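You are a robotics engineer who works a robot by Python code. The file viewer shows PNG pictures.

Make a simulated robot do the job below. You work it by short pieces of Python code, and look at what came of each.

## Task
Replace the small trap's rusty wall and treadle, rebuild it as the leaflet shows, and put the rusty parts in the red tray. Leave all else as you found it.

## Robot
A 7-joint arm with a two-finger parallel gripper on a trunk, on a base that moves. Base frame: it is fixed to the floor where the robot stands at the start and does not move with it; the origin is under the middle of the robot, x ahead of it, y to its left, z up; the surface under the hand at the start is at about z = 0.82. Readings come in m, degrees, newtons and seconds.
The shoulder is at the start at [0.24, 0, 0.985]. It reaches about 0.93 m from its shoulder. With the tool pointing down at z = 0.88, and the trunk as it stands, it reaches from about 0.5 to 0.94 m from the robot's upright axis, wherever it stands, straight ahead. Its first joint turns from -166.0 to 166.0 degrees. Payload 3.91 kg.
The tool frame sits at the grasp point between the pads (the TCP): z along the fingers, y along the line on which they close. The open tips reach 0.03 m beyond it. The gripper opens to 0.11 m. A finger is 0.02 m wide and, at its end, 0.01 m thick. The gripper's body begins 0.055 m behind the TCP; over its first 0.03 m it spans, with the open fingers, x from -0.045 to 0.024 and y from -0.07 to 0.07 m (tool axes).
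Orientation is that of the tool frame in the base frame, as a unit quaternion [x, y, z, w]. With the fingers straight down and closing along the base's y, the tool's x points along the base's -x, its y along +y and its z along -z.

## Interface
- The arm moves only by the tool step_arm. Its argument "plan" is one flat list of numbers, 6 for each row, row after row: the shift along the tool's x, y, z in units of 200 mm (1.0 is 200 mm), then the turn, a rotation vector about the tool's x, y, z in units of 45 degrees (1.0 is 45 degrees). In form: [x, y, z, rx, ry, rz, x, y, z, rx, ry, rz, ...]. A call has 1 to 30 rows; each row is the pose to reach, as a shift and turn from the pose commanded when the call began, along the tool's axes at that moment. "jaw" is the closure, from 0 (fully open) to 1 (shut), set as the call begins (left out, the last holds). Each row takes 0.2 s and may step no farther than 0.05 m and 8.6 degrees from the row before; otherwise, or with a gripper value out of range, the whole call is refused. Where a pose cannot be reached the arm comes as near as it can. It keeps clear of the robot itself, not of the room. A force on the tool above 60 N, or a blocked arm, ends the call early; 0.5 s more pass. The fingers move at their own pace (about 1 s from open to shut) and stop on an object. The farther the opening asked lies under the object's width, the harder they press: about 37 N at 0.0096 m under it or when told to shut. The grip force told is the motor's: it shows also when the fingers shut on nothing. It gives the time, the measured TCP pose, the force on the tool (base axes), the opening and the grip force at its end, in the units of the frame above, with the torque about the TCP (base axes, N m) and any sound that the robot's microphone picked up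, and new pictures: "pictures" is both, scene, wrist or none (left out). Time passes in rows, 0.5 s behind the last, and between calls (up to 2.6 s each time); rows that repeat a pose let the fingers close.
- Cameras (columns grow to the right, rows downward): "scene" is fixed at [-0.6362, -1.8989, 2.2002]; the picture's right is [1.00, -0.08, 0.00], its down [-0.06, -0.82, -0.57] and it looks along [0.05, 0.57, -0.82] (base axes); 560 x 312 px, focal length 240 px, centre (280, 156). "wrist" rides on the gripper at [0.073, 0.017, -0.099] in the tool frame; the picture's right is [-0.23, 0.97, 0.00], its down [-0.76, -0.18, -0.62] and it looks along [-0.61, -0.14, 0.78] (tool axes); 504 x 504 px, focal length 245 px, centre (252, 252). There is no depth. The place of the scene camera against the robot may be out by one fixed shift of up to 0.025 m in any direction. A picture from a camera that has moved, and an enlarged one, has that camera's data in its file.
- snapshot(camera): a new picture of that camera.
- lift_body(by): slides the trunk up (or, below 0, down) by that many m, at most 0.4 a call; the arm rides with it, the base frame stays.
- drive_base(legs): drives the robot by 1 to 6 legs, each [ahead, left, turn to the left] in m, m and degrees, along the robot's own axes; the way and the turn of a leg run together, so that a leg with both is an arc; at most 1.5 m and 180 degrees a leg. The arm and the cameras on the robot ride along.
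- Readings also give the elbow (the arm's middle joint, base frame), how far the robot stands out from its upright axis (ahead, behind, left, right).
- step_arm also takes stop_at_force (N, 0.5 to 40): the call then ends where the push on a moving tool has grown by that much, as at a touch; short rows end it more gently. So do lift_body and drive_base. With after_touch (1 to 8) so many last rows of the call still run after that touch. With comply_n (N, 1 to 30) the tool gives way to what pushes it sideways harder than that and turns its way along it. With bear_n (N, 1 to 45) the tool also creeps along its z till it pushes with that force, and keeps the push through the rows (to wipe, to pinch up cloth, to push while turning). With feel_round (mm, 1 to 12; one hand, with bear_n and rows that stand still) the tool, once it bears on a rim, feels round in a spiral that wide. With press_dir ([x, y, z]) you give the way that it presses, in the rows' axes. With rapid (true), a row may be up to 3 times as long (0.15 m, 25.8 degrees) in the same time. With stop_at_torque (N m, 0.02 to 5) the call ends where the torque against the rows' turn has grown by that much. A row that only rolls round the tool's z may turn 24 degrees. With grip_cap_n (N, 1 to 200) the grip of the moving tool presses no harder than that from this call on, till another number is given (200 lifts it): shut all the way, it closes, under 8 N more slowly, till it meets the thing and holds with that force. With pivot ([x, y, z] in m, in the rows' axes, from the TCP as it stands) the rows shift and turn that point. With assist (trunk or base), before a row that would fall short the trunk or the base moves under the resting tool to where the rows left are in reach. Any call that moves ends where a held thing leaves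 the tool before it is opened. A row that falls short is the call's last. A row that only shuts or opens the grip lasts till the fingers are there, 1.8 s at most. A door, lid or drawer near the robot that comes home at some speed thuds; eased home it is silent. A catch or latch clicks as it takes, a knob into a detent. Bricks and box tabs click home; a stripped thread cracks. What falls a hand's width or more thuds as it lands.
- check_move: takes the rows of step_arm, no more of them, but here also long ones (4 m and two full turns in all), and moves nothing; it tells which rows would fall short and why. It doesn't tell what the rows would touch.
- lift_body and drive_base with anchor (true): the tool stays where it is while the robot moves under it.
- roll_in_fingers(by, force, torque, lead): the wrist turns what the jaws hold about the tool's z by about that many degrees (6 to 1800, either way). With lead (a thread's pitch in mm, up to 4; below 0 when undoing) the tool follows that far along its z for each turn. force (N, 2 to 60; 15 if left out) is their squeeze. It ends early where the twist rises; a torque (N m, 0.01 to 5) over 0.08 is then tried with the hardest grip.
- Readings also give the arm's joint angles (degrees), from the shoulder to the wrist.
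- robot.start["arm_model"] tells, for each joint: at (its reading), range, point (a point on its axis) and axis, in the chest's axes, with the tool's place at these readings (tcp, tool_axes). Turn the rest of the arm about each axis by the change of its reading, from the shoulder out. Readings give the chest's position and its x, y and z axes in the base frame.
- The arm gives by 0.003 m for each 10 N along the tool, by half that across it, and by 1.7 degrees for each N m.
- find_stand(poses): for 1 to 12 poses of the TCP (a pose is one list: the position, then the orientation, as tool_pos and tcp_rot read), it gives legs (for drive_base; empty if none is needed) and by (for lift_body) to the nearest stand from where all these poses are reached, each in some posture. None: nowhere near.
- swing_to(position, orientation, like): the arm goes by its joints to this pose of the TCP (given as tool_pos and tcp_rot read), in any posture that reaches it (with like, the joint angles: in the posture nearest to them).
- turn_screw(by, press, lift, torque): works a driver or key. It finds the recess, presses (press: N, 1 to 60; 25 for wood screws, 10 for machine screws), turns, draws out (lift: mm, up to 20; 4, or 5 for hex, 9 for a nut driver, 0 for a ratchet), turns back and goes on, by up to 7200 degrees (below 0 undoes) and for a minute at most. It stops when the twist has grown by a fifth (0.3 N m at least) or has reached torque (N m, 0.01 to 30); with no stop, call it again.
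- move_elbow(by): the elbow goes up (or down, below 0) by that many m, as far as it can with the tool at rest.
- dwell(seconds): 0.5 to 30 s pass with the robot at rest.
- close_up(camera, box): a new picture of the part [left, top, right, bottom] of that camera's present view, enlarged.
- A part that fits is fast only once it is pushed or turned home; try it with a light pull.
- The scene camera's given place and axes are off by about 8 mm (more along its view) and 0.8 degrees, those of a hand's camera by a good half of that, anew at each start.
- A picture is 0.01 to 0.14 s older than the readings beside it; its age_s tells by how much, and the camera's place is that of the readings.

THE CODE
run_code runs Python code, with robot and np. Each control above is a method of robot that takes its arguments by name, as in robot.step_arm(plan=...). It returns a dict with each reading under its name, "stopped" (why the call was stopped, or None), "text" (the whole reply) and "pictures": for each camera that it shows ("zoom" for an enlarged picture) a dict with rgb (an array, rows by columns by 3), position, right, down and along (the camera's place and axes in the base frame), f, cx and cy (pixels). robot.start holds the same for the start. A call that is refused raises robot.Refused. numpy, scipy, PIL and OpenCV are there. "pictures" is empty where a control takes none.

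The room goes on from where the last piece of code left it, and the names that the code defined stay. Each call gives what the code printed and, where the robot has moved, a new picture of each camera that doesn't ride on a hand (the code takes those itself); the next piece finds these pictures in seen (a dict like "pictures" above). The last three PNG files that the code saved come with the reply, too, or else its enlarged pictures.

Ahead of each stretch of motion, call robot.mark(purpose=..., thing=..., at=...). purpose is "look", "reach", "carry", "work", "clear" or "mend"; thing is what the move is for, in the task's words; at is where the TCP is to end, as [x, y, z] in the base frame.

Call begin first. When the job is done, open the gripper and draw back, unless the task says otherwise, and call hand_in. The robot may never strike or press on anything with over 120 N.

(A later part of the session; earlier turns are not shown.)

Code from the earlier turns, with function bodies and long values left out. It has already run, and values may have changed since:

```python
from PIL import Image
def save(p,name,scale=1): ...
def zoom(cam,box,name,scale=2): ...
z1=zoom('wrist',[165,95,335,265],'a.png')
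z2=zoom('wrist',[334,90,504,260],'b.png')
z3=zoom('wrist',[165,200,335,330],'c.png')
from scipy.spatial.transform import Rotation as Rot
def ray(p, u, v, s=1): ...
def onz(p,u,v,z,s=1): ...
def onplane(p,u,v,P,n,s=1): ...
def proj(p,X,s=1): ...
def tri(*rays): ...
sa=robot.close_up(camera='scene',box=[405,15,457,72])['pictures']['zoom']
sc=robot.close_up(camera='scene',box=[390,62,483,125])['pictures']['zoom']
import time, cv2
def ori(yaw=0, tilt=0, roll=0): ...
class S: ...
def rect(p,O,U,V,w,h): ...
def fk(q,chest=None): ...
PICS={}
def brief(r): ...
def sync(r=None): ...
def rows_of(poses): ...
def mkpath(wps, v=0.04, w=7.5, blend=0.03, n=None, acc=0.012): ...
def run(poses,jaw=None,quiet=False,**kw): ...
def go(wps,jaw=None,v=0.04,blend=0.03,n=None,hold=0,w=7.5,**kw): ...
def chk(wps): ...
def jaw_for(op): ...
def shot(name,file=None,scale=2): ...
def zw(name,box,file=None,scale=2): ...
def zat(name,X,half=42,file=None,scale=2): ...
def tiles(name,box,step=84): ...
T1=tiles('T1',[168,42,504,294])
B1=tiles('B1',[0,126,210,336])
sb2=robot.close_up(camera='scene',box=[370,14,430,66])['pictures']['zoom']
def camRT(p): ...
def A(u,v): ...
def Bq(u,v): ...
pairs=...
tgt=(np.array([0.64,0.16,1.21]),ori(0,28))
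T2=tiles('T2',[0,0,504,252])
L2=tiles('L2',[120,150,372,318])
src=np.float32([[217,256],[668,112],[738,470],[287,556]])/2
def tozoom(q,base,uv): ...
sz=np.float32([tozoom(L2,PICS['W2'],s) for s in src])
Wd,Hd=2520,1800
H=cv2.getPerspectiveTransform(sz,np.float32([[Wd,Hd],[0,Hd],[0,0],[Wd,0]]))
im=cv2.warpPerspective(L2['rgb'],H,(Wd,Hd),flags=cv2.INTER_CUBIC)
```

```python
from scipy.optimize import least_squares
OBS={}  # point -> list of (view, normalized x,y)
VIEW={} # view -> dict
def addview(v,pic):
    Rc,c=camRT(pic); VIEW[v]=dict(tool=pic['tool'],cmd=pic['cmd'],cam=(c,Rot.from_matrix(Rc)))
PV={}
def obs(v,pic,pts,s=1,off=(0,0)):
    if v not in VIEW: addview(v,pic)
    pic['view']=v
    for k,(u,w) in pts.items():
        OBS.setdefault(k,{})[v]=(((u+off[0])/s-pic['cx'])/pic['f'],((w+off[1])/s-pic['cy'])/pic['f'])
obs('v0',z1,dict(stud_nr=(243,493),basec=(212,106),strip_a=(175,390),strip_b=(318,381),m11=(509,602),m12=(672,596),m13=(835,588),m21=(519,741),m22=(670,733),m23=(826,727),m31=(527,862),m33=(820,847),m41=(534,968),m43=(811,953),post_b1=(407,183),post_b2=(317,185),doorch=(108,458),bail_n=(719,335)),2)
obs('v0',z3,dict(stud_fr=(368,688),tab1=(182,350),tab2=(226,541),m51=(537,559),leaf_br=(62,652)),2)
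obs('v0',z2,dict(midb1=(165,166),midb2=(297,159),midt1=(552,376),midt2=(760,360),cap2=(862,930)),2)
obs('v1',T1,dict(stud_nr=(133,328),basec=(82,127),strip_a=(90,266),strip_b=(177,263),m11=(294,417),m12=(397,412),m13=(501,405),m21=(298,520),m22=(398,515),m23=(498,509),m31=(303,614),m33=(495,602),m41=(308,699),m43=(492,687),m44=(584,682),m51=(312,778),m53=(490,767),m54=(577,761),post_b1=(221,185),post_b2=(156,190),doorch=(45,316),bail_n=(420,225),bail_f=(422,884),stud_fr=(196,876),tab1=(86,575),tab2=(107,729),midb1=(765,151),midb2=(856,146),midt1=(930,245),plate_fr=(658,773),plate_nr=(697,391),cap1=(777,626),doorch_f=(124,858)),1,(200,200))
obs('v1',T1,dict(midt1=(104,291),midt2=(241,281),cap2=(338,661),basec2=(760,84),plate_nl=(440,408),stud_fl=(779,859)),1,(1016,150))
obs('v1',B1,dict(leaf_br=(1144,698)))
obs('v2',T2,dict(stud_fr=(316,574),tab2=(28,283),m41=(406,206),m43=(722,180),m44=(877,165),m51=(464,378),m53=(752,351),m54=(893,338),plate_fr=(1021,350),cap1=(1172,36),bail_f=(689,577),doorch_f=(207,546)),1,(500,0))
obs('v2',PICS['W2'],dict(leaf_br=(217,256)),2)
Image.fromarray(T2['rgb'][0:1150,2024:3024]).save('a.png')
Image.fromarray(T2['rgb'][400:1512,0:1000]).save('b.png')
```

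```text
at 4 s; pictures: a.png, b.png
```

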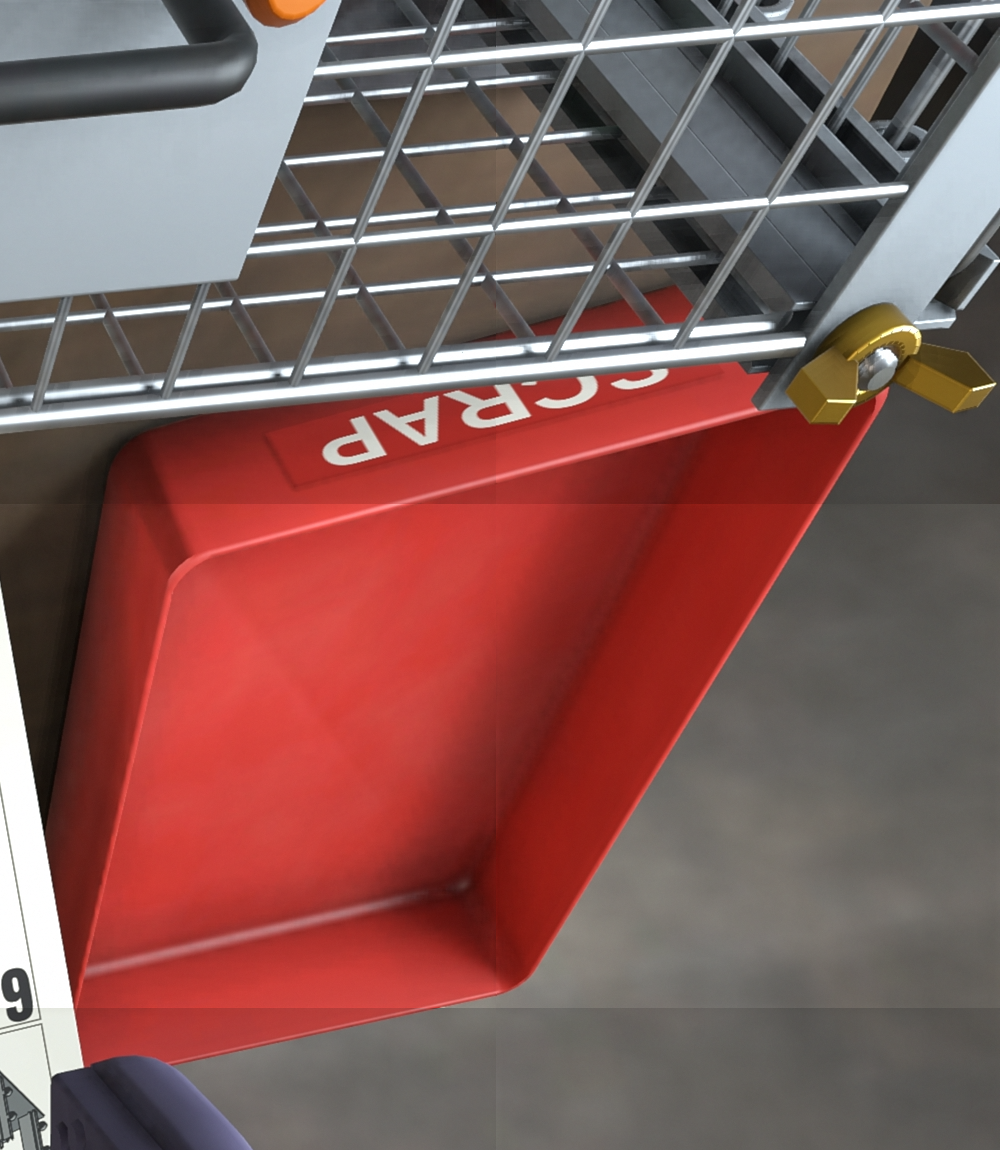

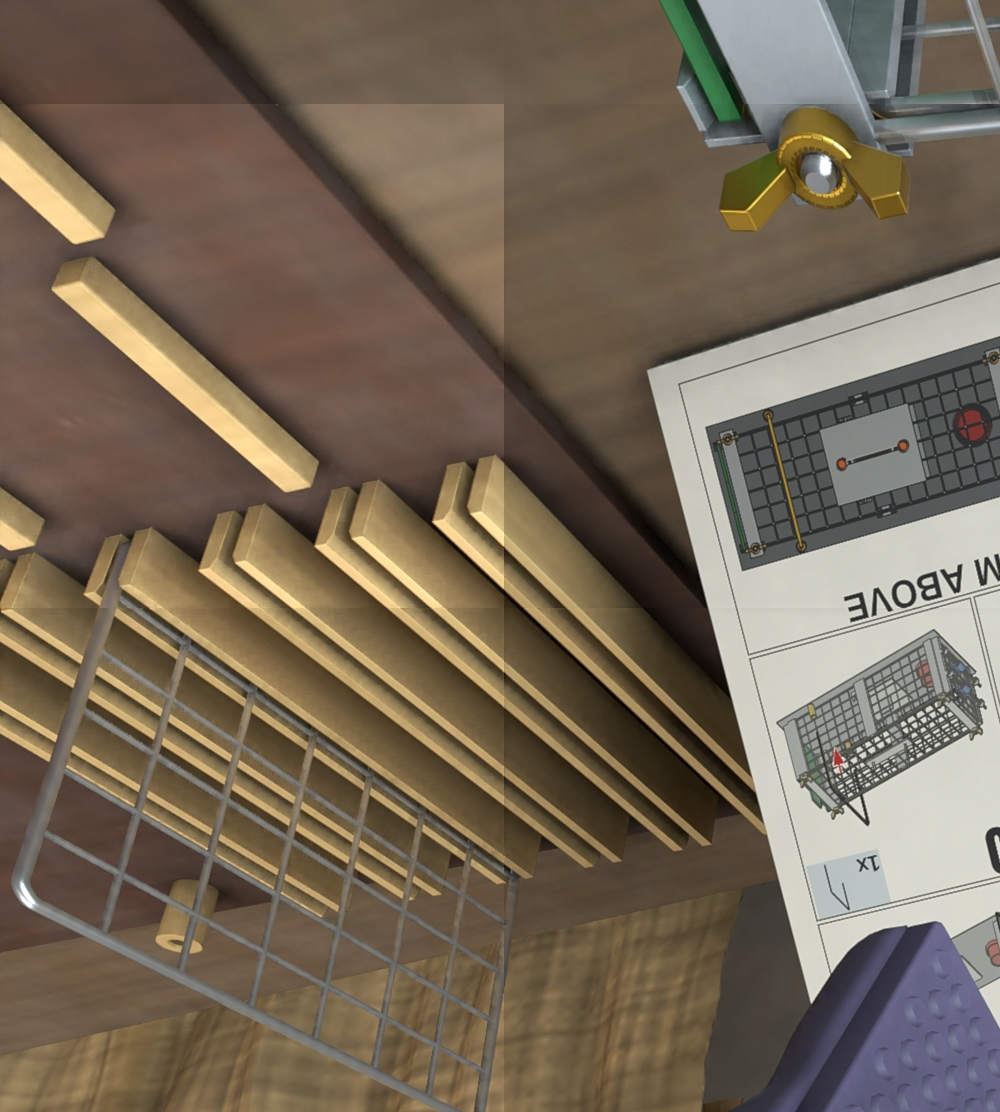

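```python
obs('v2',T2,dict(stud_fl=(879,374),plate_fl=(239,278),n51=(356,243),n52=(495,228),n53=(632,214),n54=(769,202),n41=(433,62),n42=(583,48),n43=(735,34),n44=(887,21),tray_nr=(183,563),tray_fl=(520,986),strip_fl=(757,410)),1,(2024,0))
obs('v1',T1,dict(strip_fl=(696,875),n54=(660,771),n53=(568,775),n52=(478,779),n44=(706,686),n43=(610,690),n42=(515,695),n41=(421,700),tray_nl=(803,873)),1,(1016,150))
obs('v2',T2,dict(leaf_br=(648,371),leaf_i=(679,384),leaf_p1=(706,427),leaf_p2=(742,571),leaf_l=(751,658),r1e_a=(76,243),r1e_b=(104,237),r3_a=(53,287),r3_b=(80,281),r3_c=(286,491),r3_d=(312,487)),1,(0,400))
obs('v1',B1,dict(leaf_i=(1165,709),leaf_p1=(1178,737),leaf_p2=(1183,837),leaf_l=(1174,898),r1e_a=(816,603),r1e_b=(838,599),r3_a=(786,628),r3_b=(808,624)))
MP0=np.array([0.0728,0.017,-0.099]); 
def mount_samples():
    ps=[];rs=[]
    for v,d in VIEW.items():
        tp,tR=d['tool'];c,Rc=d['cam'];ps.append(tR.inv().apply(c-tp));rs.append(tR.inv()*Rc)
    return np.array(ps),Rot.concatenate(rs)
ps,rs=mount_samples();print(ps); MR0=rs.mean();print(MR0.as_matrix().T)
TOOLPTS={}  # points fixed in the tool: name->(xyz, sigma, normalized obs)
def fin(pic,name,uv,xyz,s=1):
    TOOLPTS[name]=(np.array(xyz),((uv[0]/s-pic['cx'])/pic['f'],(uv[1]/s-pic['cy'])/pic['f']))
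PRI={}  # point -> (z, sigma)
def ba(verbose=True,sig=3/1470):
    vs=list(VIEW);pts=[k for k in OBS if len(OBS[k])>=2 or k in PRI]
    pri={}
    for v in vs:
        d=VIEW[v];tp,tR=d['tool'];c,Rc=d['cam'];R2=Rc*MR0.inv();p2=c-R2.apply(MP0)
        pri[v]=(0.6*tp+0.4*p2,Rot.concatenate([tR,R2]).mean())
    def cams(x):
        mp=MP0+x[:3];mR=Rot.from_rotvec(x[3:6])*MR0;out={}
        for i,v in enumerate(vs):
            e=x[6+6*i:12+6*i];tp=pri[v][0]+e[:3];tR=Rot.from_rotvec(e[3:])*pri[v][1]
            out[v]=(tp+tR.apply(mp),(tR*mR).as_matrix(),tp,tR)
        return out,mp,mR
    n0=6+6*len(vs);x=np.zeros(n0+3*len(pts));C,_,_=cams(x)
    for j,k in enumerate(pts):
        rr=[]
        for v,(a,b) in OBS[k].items():
            d=C[v][1]@np.array([a,b,1]);rr.append((C[v][0],d/np.linalg.norm(d)))
        if k in PRI: o,d=rr[0];X=o+d*(PRI[k][0]-o[2])/d[2]
        else: X=tri(*rr)[0]
        x[n0+3*j:n0+3*j+3]=X
    ol=[(j,vs.index(v),a,b) for j,k in enumerate(pts) for v,(a,b) in OBS[k].items()]
    J=np.array([o[0] for o in ol]);I=np.array([o[1] for o in ol]);UV=np.array([o[2:] for o in ol])
    def res(x):
        C,mp,mR=cams(x);X=x[n0:].reshape(-1,3)
        cs=np.array([C[v][0] for v in vs]);Rs=np.array([C[v][1] for v in vs])
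        q=np.einsum('nij,ni->nj',Rs[I],X[J]-cs[I]);e=(q[:,:2]/q[:,2:]-UV)/sig
        e=e/np.sqrt(np.sqrt(1+(e**2).sum(1,keepdims=True)/4))
        r=[e.ravel(),x[:3]/0.004,x[3:6]/np.radians(0.45)]
        for i,v in enumerate(vs):
            w=VIEW[v].get('w',1);r+=[x[6+6*i:9+6*i]/0.0008*w,x[9+6*i:12+6*i]/np.radians(0.13)*w]
        for k,(z,s) in PRI.items():
            if k in pts: r.append([(X[pts.index(k),2]-z)/s])
        for k,(xyz,uv) in TOOLPTS.items():
            q=mR.inv().apply(xyz-mp);r.append((q[:2]/q[2]-uv)*q[2]/0.001)
        return np.concatenate(r)
    sol=least_squares(res,x,x_scale=1e-3,method='lm');x=sol.x
    C,mp,mR=cams(x)
    S.C=C;S.mp=mp;S.mR=mR;S.X={k:x[n0+3*j:n0+3*j+3] for j,k in enumerate(pts)}
    if verbose:
        print('mount',mp,np.degrees(x[3:6]),'cost',sol.cost,len(ol))
        for i,v in enumerate(vs):
            print(v,'tool-read',(C[v][2]-VIEW[v]['tool'][0])*1000,(C[v][3]*VIEW[v]['tool'][1].inv()).as_rotvec(degrees=True).round(2),'tool-cmd',((C[v][2]-VIEW[v]['cmd'][0])*1000).round(1),(C[v][3]*VIEW[v]['cmd'][1].inv()).as_rotvec(degrees=True).round(2))
        e=sol.fun[:2*len(ol)].reshape(-1,2)*3
        print('bad',[(pts[o[0]],vs[o[1]],ee.round(0).tolist()) for o,ee in zip(ol,e) if np.linalg.norm(ee)>5])
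def cal(pic,v=None):
    # copy of a picture dict with the fitted camera pose
    v=v or pic.get('view');q=dict(pic)
    if v in getattr(S,'C',{}): c,Rc=S.C[v][:2]
    else:
        tp,tR=pic['tool'];Rg,cg=camRT(pic);R2=Rot.from_matrix(Rg)*MR0.inv();p2=cg-R2.apply(MP0)
        tp=0.6*tp+0.4*p2;tR=Rot.concatenate([tR,R2]).mean();c=tp+tR.apply(S.mp);Rc=(tR*S.mR).as_matrix()
    q['position']=c;q['right'],q['down'],q['along']=Rc.T
    return q
ba()
for k,v in S.X.items(): print(k,v,end='; ')
```

```text
[[ 0.0734  0.0171 -0.098 ]
 [ 0.0712  0.0172 -0.1001]
 [ 0.0737  0.0191 -0.0998]]
[[-0.2262  0.9741 -0.004 ]
 [-0.7605 -0.1792 -0.6242]
 [-0.6087 -0.1381  0.7813]]
mount [ 0.0711  0.017  -0.1005] [-0.4968  0.3296  0.1941] cost 11.358813955639718 110
v0 tool-read [ 0.1603 -0.3621 -0.437 ] [ 0.06  0.01 -0.04] tool-cmd [ 0.2 -0.4 -0.4] [-0.17  0.13 -0.04]
v1 tool-read [0.4168 0.309  0.3946] [0.01 0.02 0.01] tool-cmd [0.4 0.3 0.4] [0.01 0.02 0.01]
v2 tool-read [-0.6274  1.0196  0.2036] [-0.03 -0.   -0.01] tool-cmd [-0.4 -1.5  0.7] [-0.2   0.12 -0.28]
bad [('cap1', 'v1', [-1.0, 6.0])]
stud_nr [0.5384 0.0733 0.9906]; basec [0.5113 0.0516 0.8256]; strip_a [0.5259 0.0666 0.9807]; strip_b [0.5302 0.0852 0.9773]; m11 [0.5685 0.1031 0.977 ]; m12 [0.5729 0.1274 0.9778]; m13 [0.577  0.1516 0.9785]; m21 [0.5926 0.0988 0.9769]; m22 [0.5974 0.1231 0.9761]; m23 [0.6011 0.1477 0.9779]; m31 [0.6165 0.0946 0.9767]; m33 [0.6242 0.144  0.9783]; m41 [0.6381 0.0908 0.979 ]; m43 [0.6471 0.1393 0.979 ]; post_b1 [0.5353 0.0885 0.8271]; post_b2 [0.5334 0.0669 0.8131]; doorch [0.5339 0.0523 0.9759]; bail_n [0.534  0.1393 0.9871]; stud_fr [0.6793 0.0478 0.9877]; tab1 [0.5857 0.0479 1.0012]; tab2 [0.6246 0.0406 1.0007]; m51 [0.6624 0.0862 0.9775]; leaf_br [ 0.8076 -0.1158  0.8246]; midb1 [0.5652 0.2526 0.8252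]; midb2 [0.5691 0.2784 0.8305]; midt1 [0.563  0.2477 0.9822]; midt2 [0.5705 0.28   0.9747]; cap2 [0.6528 0.2973 1.0045]; m44 [0.6506 0.163  0.9809]; m53 [0.6708 0.1349 0.9782]; m54 [0.6753 0.1587 0.9777]; bail_f [0.7031 0.1097 0.9792]; plate_fr [0.6802 0.1796 0.9832]; cap1 [0.6353 0.2065 1.0089]; doorch_f [0.6764 0.0262 0.9747]; stud_fl [0.7434 0.4248 0.9963]; n52 [0.6415 0.2856 1.0877]; n53 [0.6748 0.334  1.04  ]; n54 [0.696  0.3739 1.0134]; n41 [0.6732 0.3235 0.9954]; n42 [0.6785 0.3476 0.9932]; n43 [0.6846 0.3731 0.99  ]; n44 [0.6885 0.3961 0.991 ]; strip_fl [0.7343 0.3944 1.0086]; leaf_i [ 0.8115 -0.1067  0.8293]; leaf_p1 [ 0.8188 -0.1011  0.8423]; leaf_p2 [ 0.8409 -0.1     0.8834]; leaf_l [ 0.8559 -0.1057  0.9048]; r1e_a [ 0.7235 -0.2225  0.8357]; r1e_b [ 0.7222 -0.2103  0.8398]; r3_a [ 0.7315 -0.2406  0.8361]; r3_b [ 0.7298 -0.2276  0.8408];
at 4 s; pictures: none, as the robot has not moved
```

```python
for k in ['n41','n42','n43','n44','n52','n53','n54','strip_fl']: OBS[k].pop('v1')
ba(False)
S.p=S.C['v2'][2].copy();S.R=S.C['v2'][3]
robot.mark(purpose='reach',thing='bail',at=[0.619,0.125,1.012])
go([(np.array([0.619,0.125,1.075]),ori(-9.9))],jaw=jaw_for(0.03))
shot('W3','a.png')
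T3=tiles('T3',[168,42,504,294])
```

```text
t 6.3 pos [0.6203, 0.1268, 1.0775] dpos [1.3 1.8 2.5] drot [ 0.45 -0.15  0.5 ] F [-0.2, -0.1, 0.7] T [0.02, 0.02, -0.01] open 0.0303 grip 0.1 stopped None
    joint angles: [43.5, 100.3, -75.5, 120.3, -73.8, 96.6, -91.3]
    joints allow a turn about the tool's z of: [270.0, -80.0]
at 6 s; pictures: scene, a.png
```

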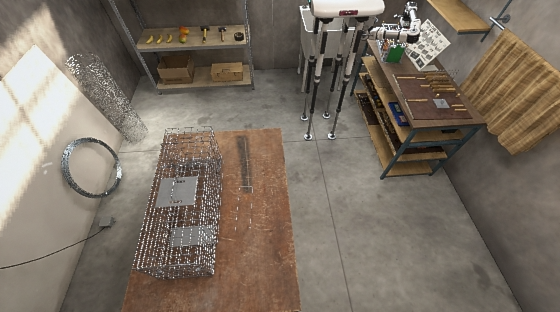

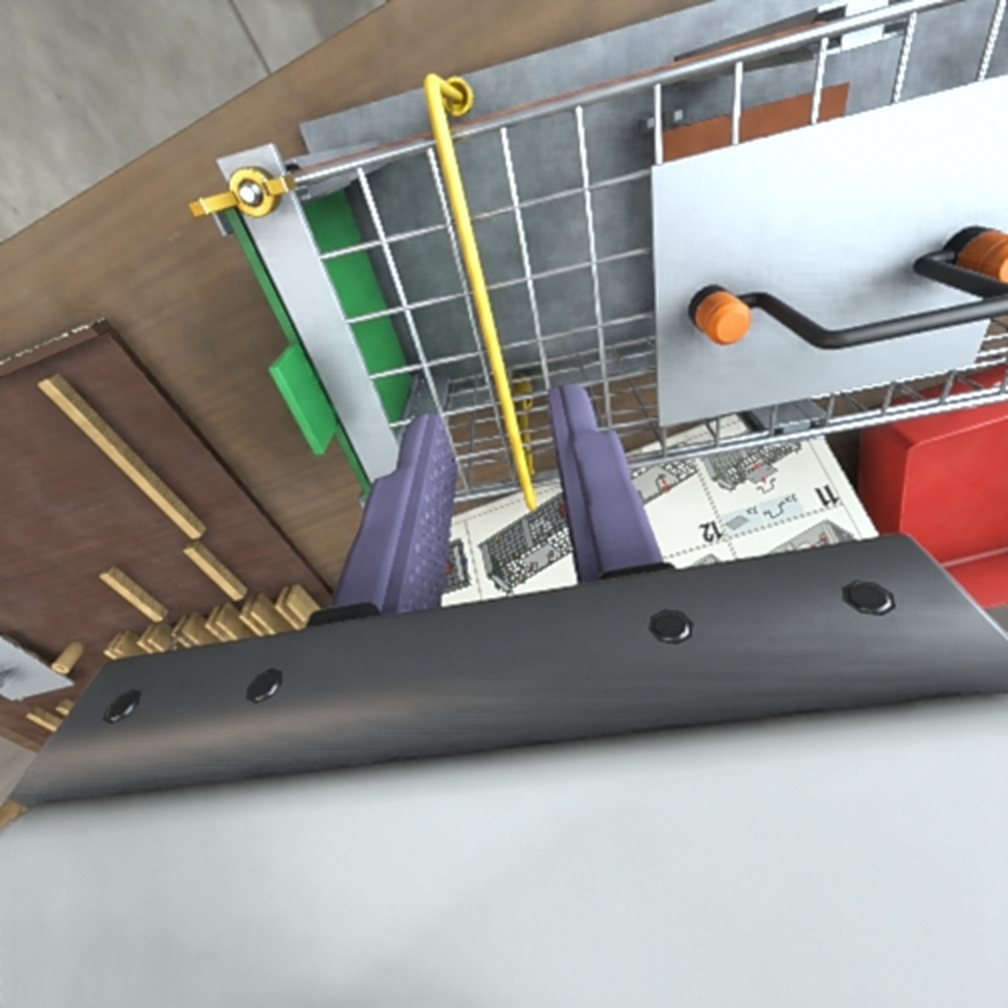

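```python
T3=tiles('T3',[84,0,504,294])
print(T3['rgb'].shape)
Image.fromarray(T3['rgb'][150:1600,0:1300]).save('a.png')
Image.fromarray(T3['rgb'][0:1400,1300:2520]).save('b.png')
```

```text
(2016, 2520, 3)
at 6 s; pictures: a.png, b.png
```

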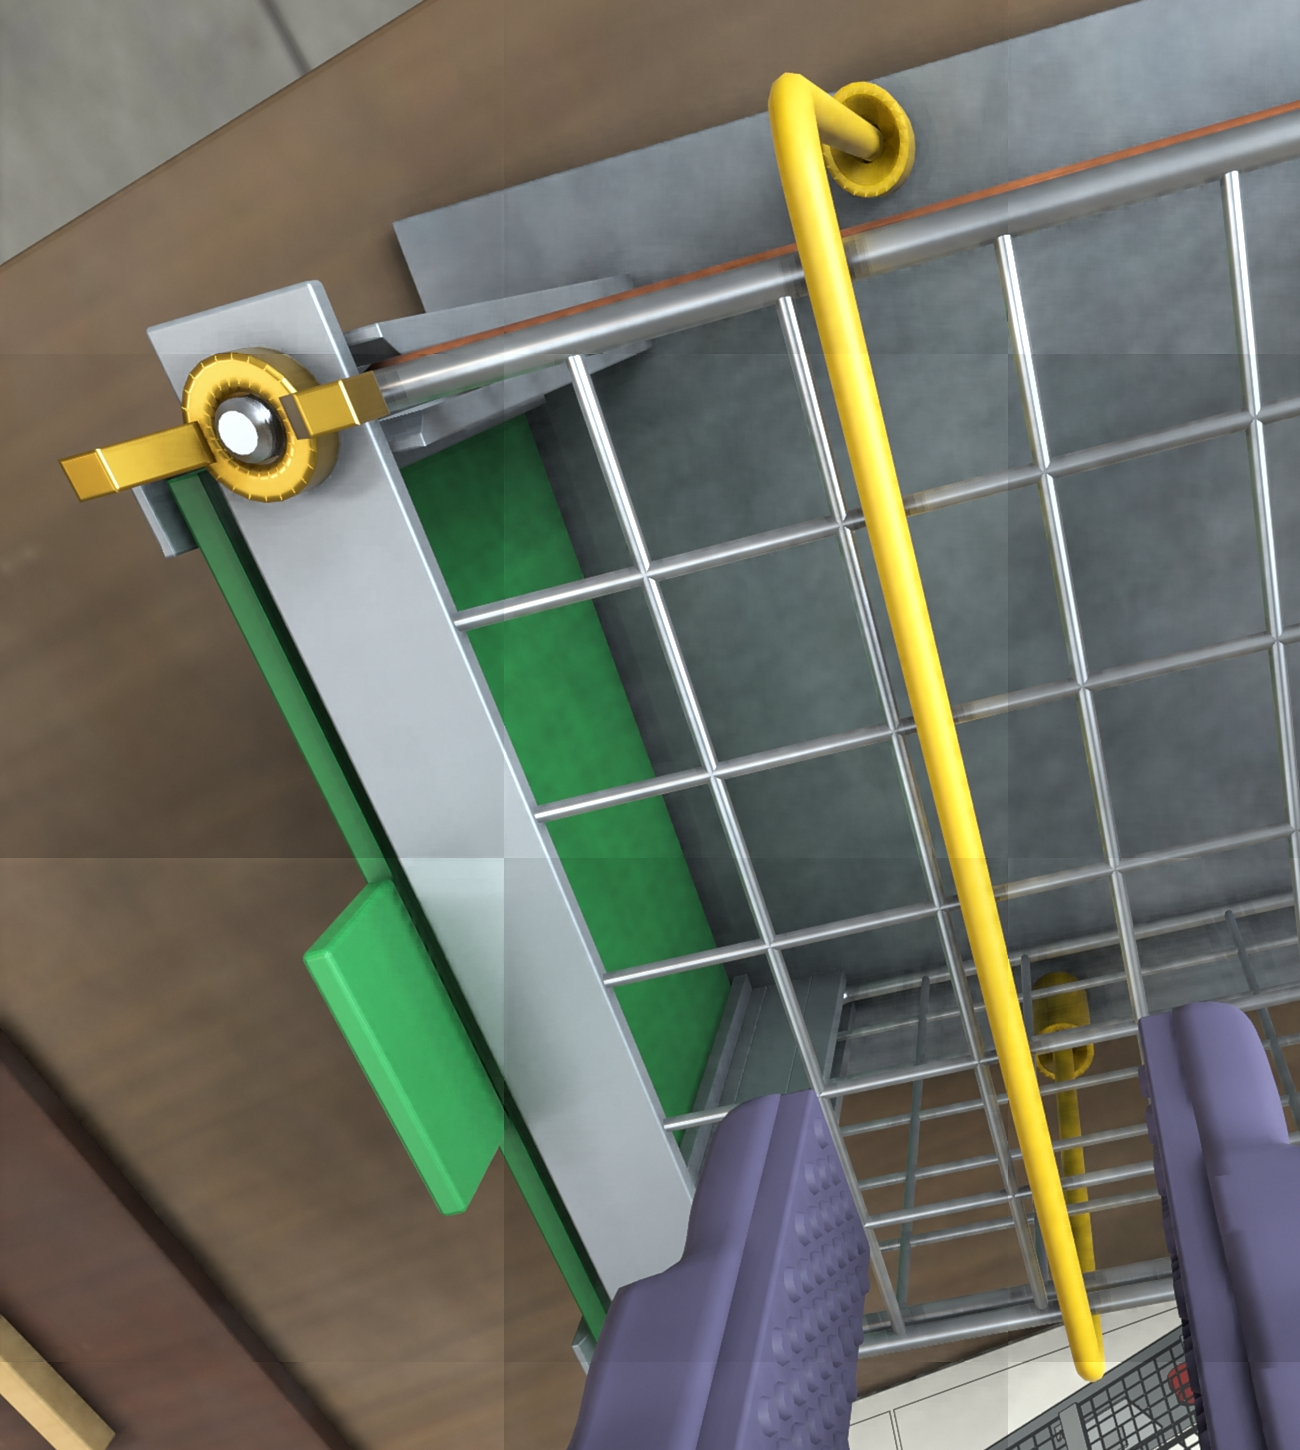

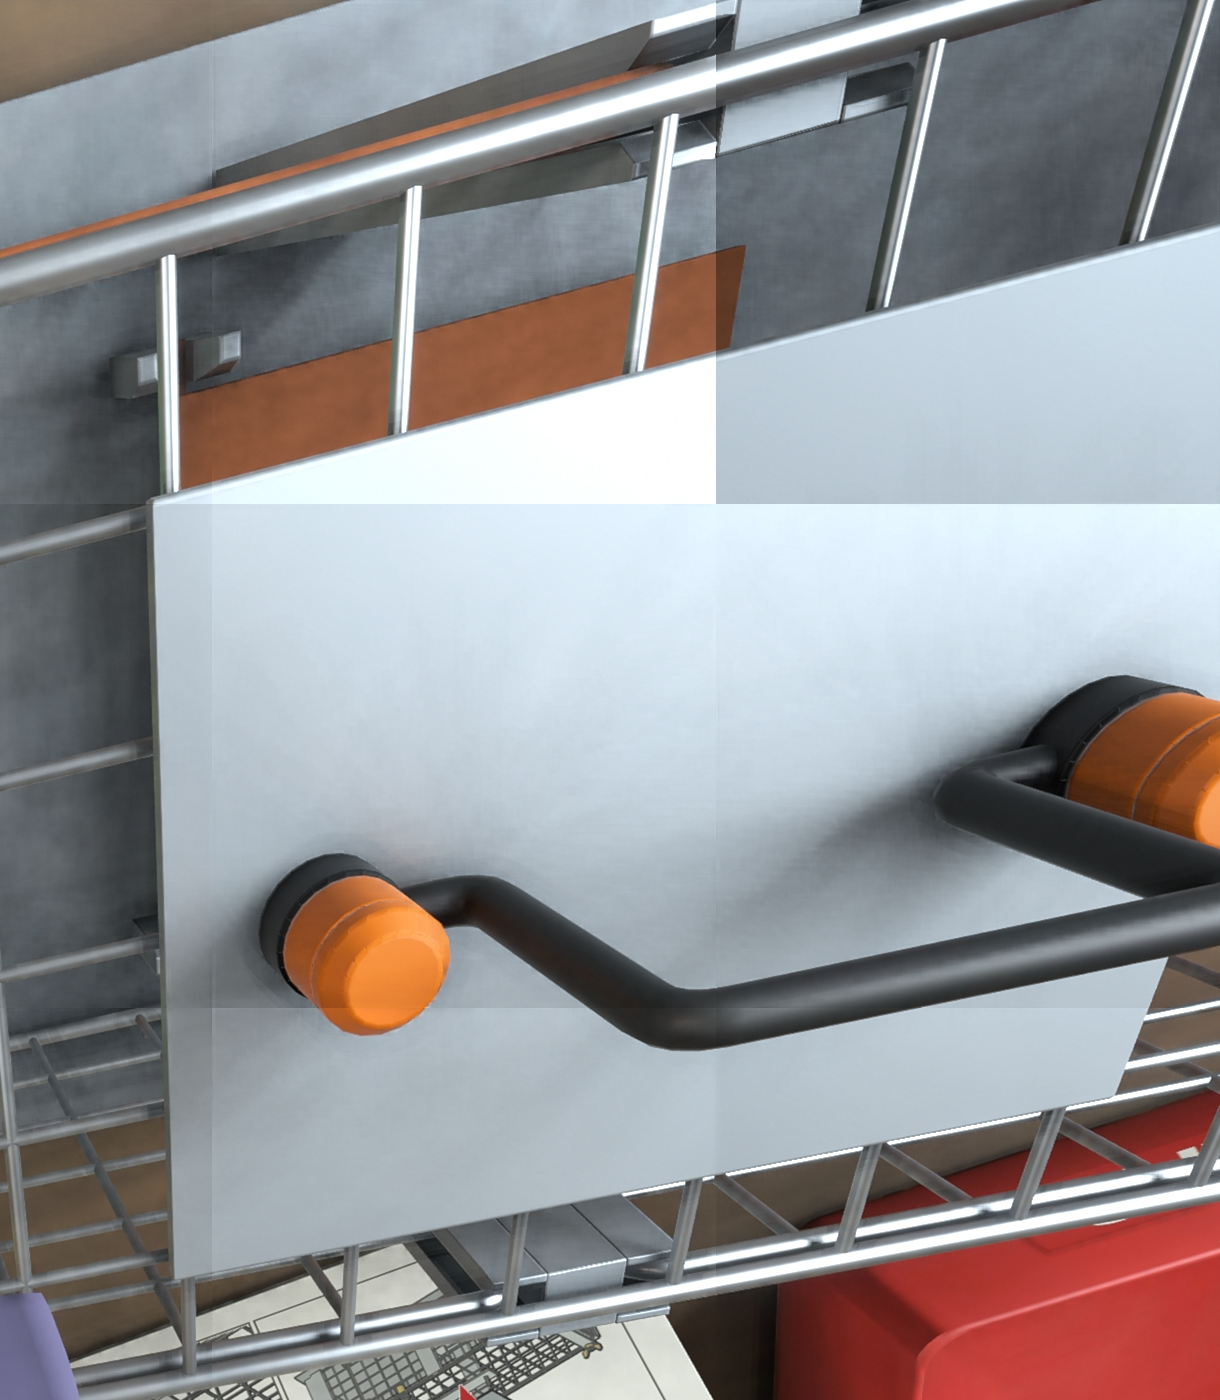

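```python
obs('v3',T3,dict(stud_nr=(238,431),basec=(393,223),strip_a=(148,330),strip_b=(317,281),m11=(647,574),m12=(843,523),m13=(1046,471),m21=(714,773),m22=(896,731),m23=(1084,686),m31=(771,945),m33=(1116,868),m41=(820,1094),tab1=(305,958),tab2=(446,1213),bail_n=(793,97),bail_f=(1090,1364),tube_n=(868,139),tube_f=(1064,1051),wingA_nr=(83,476),wingB_nr=(327,402)),1,(0,150))
obs('v3',T3,dict(plate_nr=(152,500),plate_fr=(175,1278),plate_fl=(1115,1097),cap1=(395,980),midt1=(651,21),midb1=(215,172),m44=(12,1141),hand1=(682,1019),tread_c=(744,245),brk_a=(231,347),tray_nr=(928,1338)),1,(1300,0))
obs('v0',z1,dict(tube_n=(646,151),wingA_nr=(137,524),wingB_nr=(341,513)),2)
obs('v1',T1,dict(tube_n=(390,159),wingA_nr=(70,342),wingB_nr=(191,333)),1,(200,200))
obs('v0',z2,dict(brk_a=(157,300)),2)
obs('v2',T2,dict(tube_f=(680,230),hand1=(1358,103)),1,(500,0))
obs('v1',T1,dict(hand2=(298,705)),1,(1016,150)); obs('v2',T2,dict(hand2=(222,62)),1,(2024,0))
OBS['cap1']['v1']=OBS['cap1']['v1']
ba()
def fit_frame():
    X=S.X
    a=X['stud_fr']-X['stud_nr'];b=X['stud_fl']-X['stud_fr']
    print('yaw from',np.degrees(np.arctan2(a[1],a[0])),np.degrees(np.arctan2(-b[0],b[1])),np.linalg.norm(a),np.linalg.norm(b))
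fit_frame()
TY=-9.9; TO=(S.X['stud_nr']+S.X['stud_fl'])/2; TO[2]=0
def toT(X): return Rot.from_euler('z',-TY,degrees=True).apply(np.array(X)-TO)
def frT(X): return Rot.from_euler('z',TY,degrees=True).apply(np.array(X,float))+TO
print(TO)
for k,v in S.X.items(): print(k,(toT(v)*1000).round(1),end='; ')
```

```text
mount [ 0.0714  0.0155 -0.0998] [-0.59    0.1376  0.1024] cost 22.212664117937887 139
v0 tool-read [ 0.4993 -0.0633 -0.323 ] [ 0.07 -0.02 -0.04] tool-cmd [ 0.5 -0.1 -0.3] [-0.16  0.1  -0.04]
v1 tool-read [0.3488 0.278  0.6414] [ 0.03  0.03 -0.01] tool-cmd [0.3 0.3 0.6] [ 0.03  0.03 -0.01]
v2 tool-read [-0.4971  1.3635 -0.0111] [-0.03  0.01 -0.04] tool-cmd [-0.3 -1.1  0.5] [-0.2   0.14 -0.32]
v3 tool-read [-0.2864 -0.2795 -0.9731] [-0.14  0.06 -0.02] tool-cmd [1.  1.5 1.5] [ 0.3  -0.1   0.48]
bad [('m43', 'v0', [-4.0, 3.0]), ('midt1', 'v1', [5.0, -0.0]), ('cap1', 'v2', [2.0, -6.0])]
yaw from -10.129549151614397 -10.80644213454144 0.1431707586132244 0.3966626125154652
[0.6472 0.2546 0.    ]
stud_nr [ -74.7 -198.   988.9]; basec [ -97.1 -224.1  822.3]; strip_a [ -85.4 -207.3  977.6]; strip_b [ -85.2 -187.5  977. ]; m11 [ -50.4 -163.3  976.3]; m12 [ -50.4 -138.5  977.5]; m13 [ -50.4 -113.9  977.7]; m21 [ -26.6 -163.2  977.4]; m22 [ -26.2 -138.6  977. ]; m23 [ -26.6 -113.9  978.5]; m31 [  -2.7 -163.3  977.7]; m33 [  -3.3 -113.9  979.4]; m41 [  20.5 -163.3  978.5]; m43 [  20.7 -114.   978.8]; post_b1 [ -80.3 -183.1  827. ]; post_b2 [ -78.4 -204.6  813.1]; doorch [ -75.7 -219.4  975. ]; bail_n [ -88.4 -132.5  977.6]; stud_fr [  68.4 -198.6  987.4]; tab1 [ -22.4 -215.4  998.6]; tab2 [  16.2 -215.4  999.3]; m51 [  45.1 -163.7  977.3]; leaf_br [ 223.4 -337.1  824.8]; midb1 [-79.2 -16.4 825.2]; midb2 [-79.7  10.1 830. ]; midt1 [-79.8 -19.1 978.4]; midt2 [-79.1  11.5 974.4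]; cap2 [  -1.1   42.7 1004.7]; m44 [ 20.1 -90.1 980.7]; m53 [  44.7 -114.2  978.4]; m54 [ 44.8 -90.1 978.4]; bail_f [  82.6 -133.7  976.4]; plate_fr [ 46.3 -68.6 983.2]; plate_nr [-52.4 -68.5 983.5]; cap1 [  -4.3  -50.4 1011.4]; doorch_f [  69.6 -220.4  973.8]; stud_fl [ 74.7 198.  982.7]; plate_fl [ 46.9  60.3 983.5]; tray_nr [170.7 133.7 879.3]; leaf_i [ 225.9 -327.6  829.1]; leaf_p1 [ 232.1 -320.8  842.1]; leaf_p2 [ 253.8 -316.1  883. ]; leaf_l [ 269.7 -319.3  904.3]; r1e_a [ 159.5 -457.2  834.7]; r1e_b [ 156.1 -445.4  838.8]; r3_a [ 170.6 -473.7  835.1]; r3_b [ 166.7 -461.2  839.8]; tube_n [ -87.9 -132.1  851.9]; tube_f [  74.1 -131.3  873.7]; wingA_nr [ -74.9 -211.   998.8]; wingB_nr [ -75.  -183.9  998.5]; hand1 [  -3.   -30.1 1031.9]; brk_a [-54.4 -17.  836.5]; hand2 [  -9.5   12.5 1046.5];
at 6 s; pictures: none, as the robot has not moved
```

```python
TY=-10.1; TO=frT([-0.003,-0.004,0]); TO[2]=0
SC={'cal':np.zeros(6)}
def scal(p):
    q=dict(p);x=SC['cal'];R=Rot.from_rotvec(x[3:])
    q['position']=np.array(p['position'])+x[:3]
    for k in('right','down','along'): q[k]=R.apply(p[k])
    return q
SOBS=[(sb2,2.5,'tab1',(655,464)),(sb2,2.5,'tab2',(718,465)),(sb2,2.5,'basec',(428,727)),(sb2,2.5,'tube_n',(437,600)),(sb2,2.5,'cap1',(640,304)),(sb2,2.5,'plate_nr',(551,358)),(sb2,2.5,'plate_fr',(711,366)),(sb2,2.5,'wingA_nr',(548,458)),(sa,3,'leaf_br',(645,925)),(sc,2.5,'r1e_a',(437,189)),(sc,2.5,'r3_a',(459,204))]
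def fitscene():
    def res(x):
        SC['cal']=x;r=[x[:3]/0.012,x[3:]/0.014]
        for p,s,k,uv in SOBS: r.append((proj(scal(p),S.X[k] if isinstance(k,str) else k,s)-uv)/3)
        return np.concatenate(r)
    sol=least_squares(res,np.zeros(6),x_scale=1e-3);SC['cal']=sol.x;print(sol.x,(sol.fun[6:]*3).round(0))
fitscene()
n=Rot.from_euler('z',TY,degrees=True).apply([0,1,0])
for uv in [(515,413),(650,420),(790,427)]: print(toT(onplane(scal(sb2),*uv,S.X['tube_n'],n,2.5)))
print(toT(S.X['tube_n']),toT(S.X['stud_nr']),toT(S.X['stud_fr']))
# bar as seen in the wrist views, cut at several heights
for z in (0.982,0.986,0.99):
    print(z,[ (toT(onz(cal(P),u,v,z,s))*1000).round(1)[:2] for P,u,v,s in [(T3,845,340+150,1),(T3,1030,1100+150,1),(T2,573+500,80,1),(T2,660+500,450,1),(z1,712,600,2),(T1,622,700,1)]])
```

```text
[ 0.0018 -0.035   0.0061  0.0038  0.0069 -0.0065] [-4. -0. -1.  0. -0.  0. -1.  4. -2. -3. -3. -1. -3. -3. 13. -2. -3. -5.  2.  7.  2.  7.]
[-0.0792 -0.1284  0.9809]
[ 0.0032 -0.1284  0.98  ]
[ 0.0882 -0.1284  0.9792]
[-0.0845 -0.1284  0.8519] [-0.071  -0.1943  0.9889] [ 0.0721 -0.1943  0.9874]
0.982 [array([ -64.3, -129. ]), array([  30.4, -128.5]), array([   9.7, -129.1]), array([  60.1, -128.8]), array([ -48.1, -129.3]), array([ -27.3, -128.9])]
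0.986 [array([ -64.5, -128.6]), array([  28.3, -128.2]), array([   8.2, -128.6]), array([  57.9, -128.3]), array([ -50. , -129.8]), array([ -28.6, -129.2])]
0.99 [array([ -64.7, -128.3]), array([  26.2, -127.9]), array([   6.7, -128.1]), array([  55.7, -127.8]), array([ -52. , -130.4]), array([ -29.9, -129.5])]
at 6 s; pictures: none, as the robot has not moved
```

```python
def toolcam(p):
    q=dict(p);q['position']=S.mp;q['right'],q['down'],q['along']=S.mR.as_matrix().T;return q
W3t=toolcam(PICS['W3']);W0t=toolcam(PICS['W1'])
for uv in [(107,658),(910,535),(20,800),(1003,622)]: print(uv,onplane(W3t,*uv,[0,0,-0.055],[0,0,1],2)*1000,onplane(W3t,*uv,[0.024,0,0],[1,0,0],2)*1000)
T3t=toolcam(T3)
print('tip L',onplane(T3t,812,1092+150,[0,0,.03],[0,0,1])*1000,onplane(T3t,868,1255+150,[0,0,.03],[0,0,1])*1000,'tip R',onplane(T3t,1142,1020+150,[0,0,.03],[0,0,1])*1000)
B1t=toolcam(B1)
print('open L',onplane(B1t,938,566,[0,0,.03],[0,0,1])*1000,onplane(B1t,1021,716,[0,0,.03],[0,0,1])*1000,'open R',onplane(toolcam(T1),867,825,[0,0,.03],[0,0,1],1)*0,onplane(toolcam(T1),1067,825,[0,0,.03],[0,0,1])*1000,onplane(toolcam(T1),1067,1015,[0,0,.03],[0,0,1])*1000)
scc=scal(sc);B1c=cal(B1,'v1');T2c=cal(T2,'v2')
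def t3(n,*r):
    X,e=tri(*r);print(n,X,(e*1000).round(1));return X
tube1=t3('tube1',ray(scc,722,403,2.5),ray(B1c,383,884))
tube2=t3('tube2',ray(scc,977,399,2.5),ray(T2c,178,1341))
t3('tab top a',ray(scc,777,460,2.5),ray(B1c,139,935)) ; t3('tab top a',ray(scc,777,460,2.5),ray(B1c,203,928)); t3('tab top b',ray(scc,796,494,2.5),ray(B1c,139,935))
t3('tread c1',ray(scc,658,463,2.5),ray(B1c,248,787)); t3('tread c2',ray(scc,801,461,2.5),ray(B1c,384,939)); t3('tread c3',ray(scc,712,567,2.5),ray(B1c,49,819))
t3('wall corner',ray(scc,718,101,2.5),ray(T2c,22,1295))
t3('slot1 near',ray(scc,556,135,2.5),ray(T2c,484,925)); t3('slot1 near b',ray(scc,560,147,2.5),ray(T2c,441,926))
for uv in [(469,513),(492,520),(433,522),(455,527),(350,540),(316,545),(234,560),(199,569),(120,585),(85,597),(711,845),(680,850),(621,861),(590,865),(530,877),(503,882)]: print(uv,onz(T2c,uv[0],uv[1]+400,0.857))
zs=robot.close_up(camera='scene',box=[372,8,424,60])['pictures']['zoom'];save(zs,'a.png',2.5)
```

```text
(107, 658) [ 22.0903 -57.4253 -55.    ] [ 24.     -54.6004 -56.7337]
(910, 535) [ 19.9398  56.0103 -55.    ] [ 24.      52.8187 -58.532 ]
(20, 800) [ -17.6499 -112.0232  -55.    ] [ 24.     -52.3718 -75.9405]
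(1003, 622) [ -2.2556  74.2693 -55.    ] [ 24.      53.3412 -70.9589]
tip L [  8.4794 -17.1359  30.    ] [-11.3149 -17.3071  30.    ] tip R [ 8.3942 15.6831 30.    ]
open L [  8.8502 -57.1332  30.    ] [-10.7105 -57.1313  30.    ] open R [0. 0. 0.] [ 8.2321 55.5614 30.    ] [-11.9791  55.6439  30.    ]
tube1 [ 0.8063 -0.478   0.854 ] [0.8 0.8]
tube2 [ 0.979 -0.489  0.853] [0.7 0.7]
tab top a [ 0.7864 -0.5654  0.8835] [1.9 1.9]
tab top a [ 0.7985 -0.5532  0.8712] [1.2 1.2]
tab top b [ 0.7958 -0.585   0.8708] [1.1 1.1]
tread c1 [ 0.7523 -0.515   0.8382] [0.3 0.3]
tread c2 [ 0.8485 -0.5218  0.8382] [0.7 0.7]
tread c3 [ 0.745  -0.6131  0.8384] [2.2 2.2]
wall corner [ 0.8166 -0.3133  0.9715] [0.3 0.3]
slot1 near [ 0.8233 -0.184   0.8528] [1.6 1.6]
slot1 near b [ 0.8204 -0.1973  0.8522] [1.4 1.4]
(469, 513) [ 0.8169 -0.1819  0.857 ]
(492, 520) [ 0.8213 -0.1776  0.857 ]
(433, 522) [ 0.8166 -0.1949  0.857 ]
(455, 527) [ 0.8203 -0.1903  0.857 ]
(350, 540) [ 0.815  -0.2243  0.857 ]
(316, 545) [ 0.8135 -0.2356  0.857 ]
(234, 560) [ 0.8109 -0.2639  0.857 ]
(199, 569) [ 0.8107 -0.2771  0.857 ]
(120, 585) [ 0.8087 -0.3054  0.857 ]
(85, 597) [ 0.8094 -0.32    0.857 ]
(711, 845) [ 0.9941 -0.2314  0.857 ]
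(680, 850) [ 0.9927 -0.2454  0.857 ]
(621, 861) [ 0.991  -0.2729  0.857 ]
(590, 865) [ 0.9889 -0.2864  0.857 ]
(530, 877) [ 0.9876 -0.3151  0.857 ]
(503, 882) [ 0.9868 -0.3278  0.857 ]
at 6 s; pictures: a.png
```

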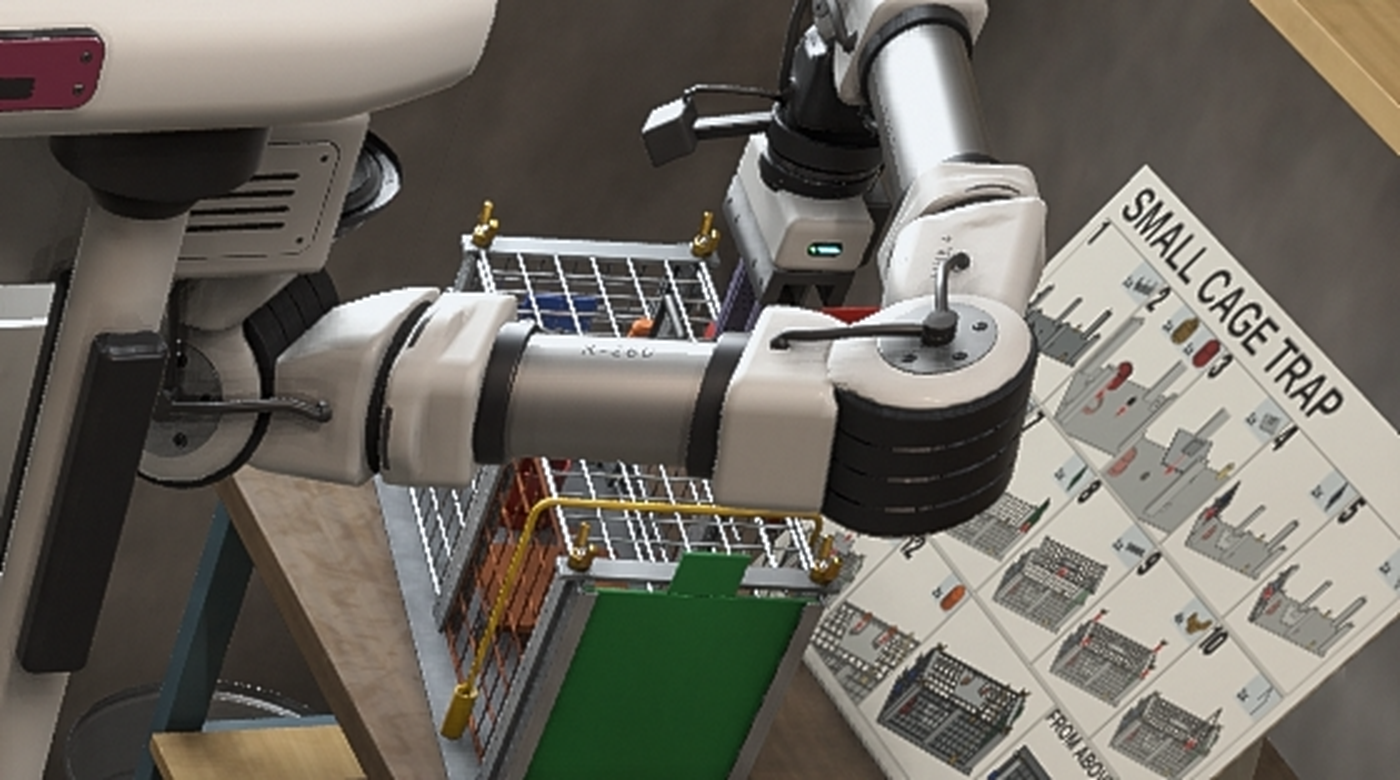

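```python
def tipobs(name,pic,uv,xyz,s=1): fin(pic,name,uv,xyz,s)
tipobs('cl_L1',T3,(812,1242),(0.0098,-0.0164,0.03)); tipobs('cl_L2',T3,(868,1405),(-0.0098,-0.0164,0.03)); tipobs('cl_R1',T3,(1142,1170),(0.0098,0.0164,0.03))
tipobs('op_L1',B1,(938,566),(0.0098,-0.0563,0.03)); tipobs('op_L2',B1,(1021,716),(-0.0098,-0.0563,0.03)); tipobs('op_R1',T1,(1067,825),(0.0098,0.0563,0.03)); tipobs('op_R2',T1,(1067,1015),(-0.0098,0.0563,0.03))
for k in('bail_n','bail_f','hand2','post_b2','tube_f'): OBS.pop(k)
ba()
for k in ['stud_nr','stud_fr','stud_fl','m11','m13','m51','m53','plate_nr','plate_fr','plate_fl','tube_n','cap1','cap2','basec','hand1']: print(k,(toT(S.X[k])*1000).round(1),end='; ')
print()
for z in (0.982,):
    print(z,[ (toT(onz(cal(P),u,v,z,s))*1000).round(1)[:2] for P,u,v,s in [(T3,845,340+150,1),(T3,1030,1100+150,1),(T2,573+500,80,1),(T2,660+500,450,1),(z1,712,600,2),(T1,622,700,1)]])
chk([(np.array([0.75,-0.1,1.2]),ori(-3.5)),(np.array([0.907,-0.193,1.06]),ori(-3.5)),(np.array([0.907,-0.193,1.015]),ori(-3.5))])
chk([(np.array([0.75,-0.1,1.2]),ori(-3.5)),(np.array([0.904,-0.235,1.06]),ori(-3.5)),(np.array([0.904,-0.235,1.015]),ori(-3.5))])
print(S.last['chest position'],S.last['trunk travel left (down, up)'],S.last['elbow'])
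```

```text
mount [ 0.0725  0.0163 -0.0995] [-0.5715  0.1936  0.0422] cost 20.518496676085974 127
v0 tool-read [ 0.6028 -0.1035 -0.3861] [ 0.07 -0.01 -0.04] tool-cmd [ 0.6 -0.1 -0.4] [-0.16  0.1  -0.04]
v1 tool-read [0.4842 0.2897 0.5911] [ 0.04  0.02 -0.01] tool-cmd [0.5 0.3 0.6] [ 0.04  0.02 -0.01]
v2 tool-read [-0.6237  1.5051  0.2234] [-0.01  0.02 -0.03] tool-cmd [-0.4 -1.   0.7] [-0.18  0.14 -0.31]
v3 tool-read [-0.3987 -0.3927 -1.0942] [-0.16  0.06 -0.03] tool-cmd [0.9 1.4 1.4] [ 0.28 -0.09  0.47]
bad [('midt1', 'v1', [5.0, -0.0]), ('cap1', 'v2', [2.0, -6.0])]
stud_nr [ -72.3 -193.7  988.6]; stud_fr [  70.9 -193.7  986.9]; stud_fl [ 77.1 205.7 979.2]; m11 [ -48.2 -158.9  976. ]; m13 [ -48.3 -109.6  977.3]; m51 [  47.4 -158.9  976.8]; m53 [  46.7 -109.4  977.8]; plate_nr [-50.5 -64.1 982.8]; plate_fr [ 48.1 -63.8 982.6]; plate_fl [ 48.2  65.  982.9]; tube_n [ -85.9 -128.   851.6]; cap1 [  -2.5  -45.8 1010.9]; cap2 [   0.3   47.3 1004. ]; basec [ -94.7 -219.9  822.3]; hand1 [  -1.3  -25.5 1031.4]; 
0.982 [array([ -65.7, -128.4]), array([  28.8, -127.9]), array([   8.2, -128.4]), array([  58.5, -128.1]), array([ -49.6, -128.9]), array([ -28.8, -128.4])]
would fall short: row 2 (row 2: joint 7 at its end (1 is at the shoulder); short by 0.005 m and 0.0 degrees; another posture of the arm reaches the last pose; with assist the robot looks for a place from which the rows are in reach)
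would fall short: row 2, 3 (row 2: joint 7 at its end (1 is at the shoulder); short by 0.031 m and 0.0 degrees; another posture of the arm reaches the last pose; with assist the robot looks for a place from which the rows are in reach)
[0.14, -0.0003, 1.1547] [-0.67, 0.012] [0.5197, -0.2172, 1.2285]
at 6 s; pictures: scene
```

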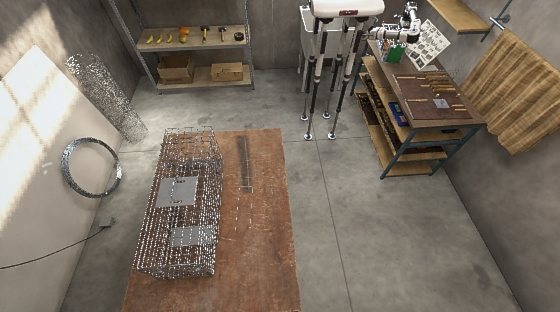

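```python
def trial(base,seq):
    b=np.array([base[0],base[1],0])
    r=robot.check_move(plan=rows_of([(np.array(p)-b,R) for p,R in seq])); return r['text']
P=lambda x,y,z:frT([x,y,z])
seqs={
'bail':[(P(0,-.128,1.01),ori(-10)),(P(0,-.128,1.2),ori(-10)),((0.80,-0.19,1.12),ori(-3.5)),((0.907,-0.193,1.06),ori(-3.5)),((0.907,-0.193,1.015),ori(-3.5))],
'nutNR':[(P(-.0715,-.194,1.06),ori(-50)),(P(-.0715,-.194,1.06),ori(-100)),(P(-.0715,-.194,1.02),ori(-100)),(P(-.0715,-.194,1.02),ori(-170))],
'nutFL':[(P(.0715,.194,1.06),ori(-10)),(P(.0715,.194,1.02),ori(-100)),(P(.0715,.194,1.02),ori(-170))],
'nutNL':[(P(-.0715,.194,1.06),ori(-10)),(P(-.0715,.194,1.02),ori(-100)),(P(-.0715,.194,1.02),ori(-170))],
'wall':[(P(-.0715,-.097,1.06),ori(-100)),(P(-.0715,-.097,0.98),ori(-100)),(P(-.0715,-.097,1.16),ori(-100))],
'tread':[(P(0,.025,1.06),ori(-100)),(P(0,.025,0.88),ori(-100)),(P(0,.025,1.08),ori(-100)),((0.797,-0.569,1.05),ori(-93.5)),((0.797,-0.569,0.875),ori(-93.5))],
'newwall':[(P(0,.025,1.1),ori(-100)),((0.9,-0.318,1.15),ori(-170)),((0.9,-0.318,0.98),ori(-179))],
'newwall0':[((0.9,-0.318,1.15),ori(-3.5)),((0.9,-0.318,0.98),ori(-3.5))],
'tray':[(P(0,.025,1.16),ori(-100)),((0.86,0.42,1.05),Rot.from_euler('z',45,degrees=True)*Rot.from_euler('y',-25,degrees=True)*Rot.from_euler('z',-45,degrees=True)*ori(-90))],
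}
for base in [(0.09,-0.08),(0.07,-0.08)]:
    print(base)
    for k,s in seqs.items(): print('  ',k,trial(base,s))
```

```text
(0.09, -0.08)
   bail every row is in reach
   nutNR would fall short: row 3, 4 (row 3: joint 4 at its end (1 is at the shoulder); short by 0.011 m and 0.0 degrees; the last pose is in reach with the trunk moved by -0.05 m; with assist the robot looks for a place from which the rows are in reach)
   nutFL every row is in reach
   nutNL every row is in reach
   wall every row is in reach
   tread every row is in reach
   newwall every row is in reach
   newwall0 every row is in reach
   tray every row is in reach
(0.07, -0.08)
   bail every row is in reach
   nutNR every row is in reach
   nutFL every row is in reach
   nutNL every row is in reach
   wall every row is in reach
   tread every row is in reach
   newwall every row is in reach
   newwall0 every row is in reach
   tray every row is in reach
at 6 s; pictures: scene
```

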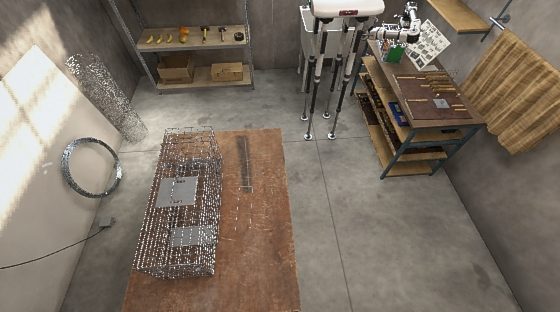

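```python
robot.mark(purpose='reach',thing='bail',at=[0.622,0.128,1.01])
r=robot.drive_base(legs=[[0.07,-0.09,0]],anchor=True);S.last=r;brief(r);print(r['robot x, y, heading'],r['chest position'],r['chest axes'],r['elbow'])
shot('W4')
T4=tiles('T4',[84,0,504,252])
Image.fromarray(T4['rgb'][100:1500,0:1400]).resize((1000,1000),Image.LANCZOS).save('a.png')
```

```text
t 9.1 pos [0.619, 0.1245, 1.0755] dpos [ 0.  -0.5  0.5] drot [ 0.22 -0.13  0.38] F [0.4, -0.6, -0.8] T [0.0, 0.03, -0.01] open 0.0303 grip 0.0 stopped None
    joint angles: [30.1, 103.8, -76.1, 124.5, -71.0, 93.0, -73.9]
[0.0671, -0.0899, 0.0] [0.2079, -0.0915, 1.1552] [[1.0, 0.0, -0.0002], [0.0, 1.0, 0.0004], [0.0002, -0.0004, 1.0]] [0.6256, -0.2382, 1.2476]
at 9 s; pictures: scene, a.png
```

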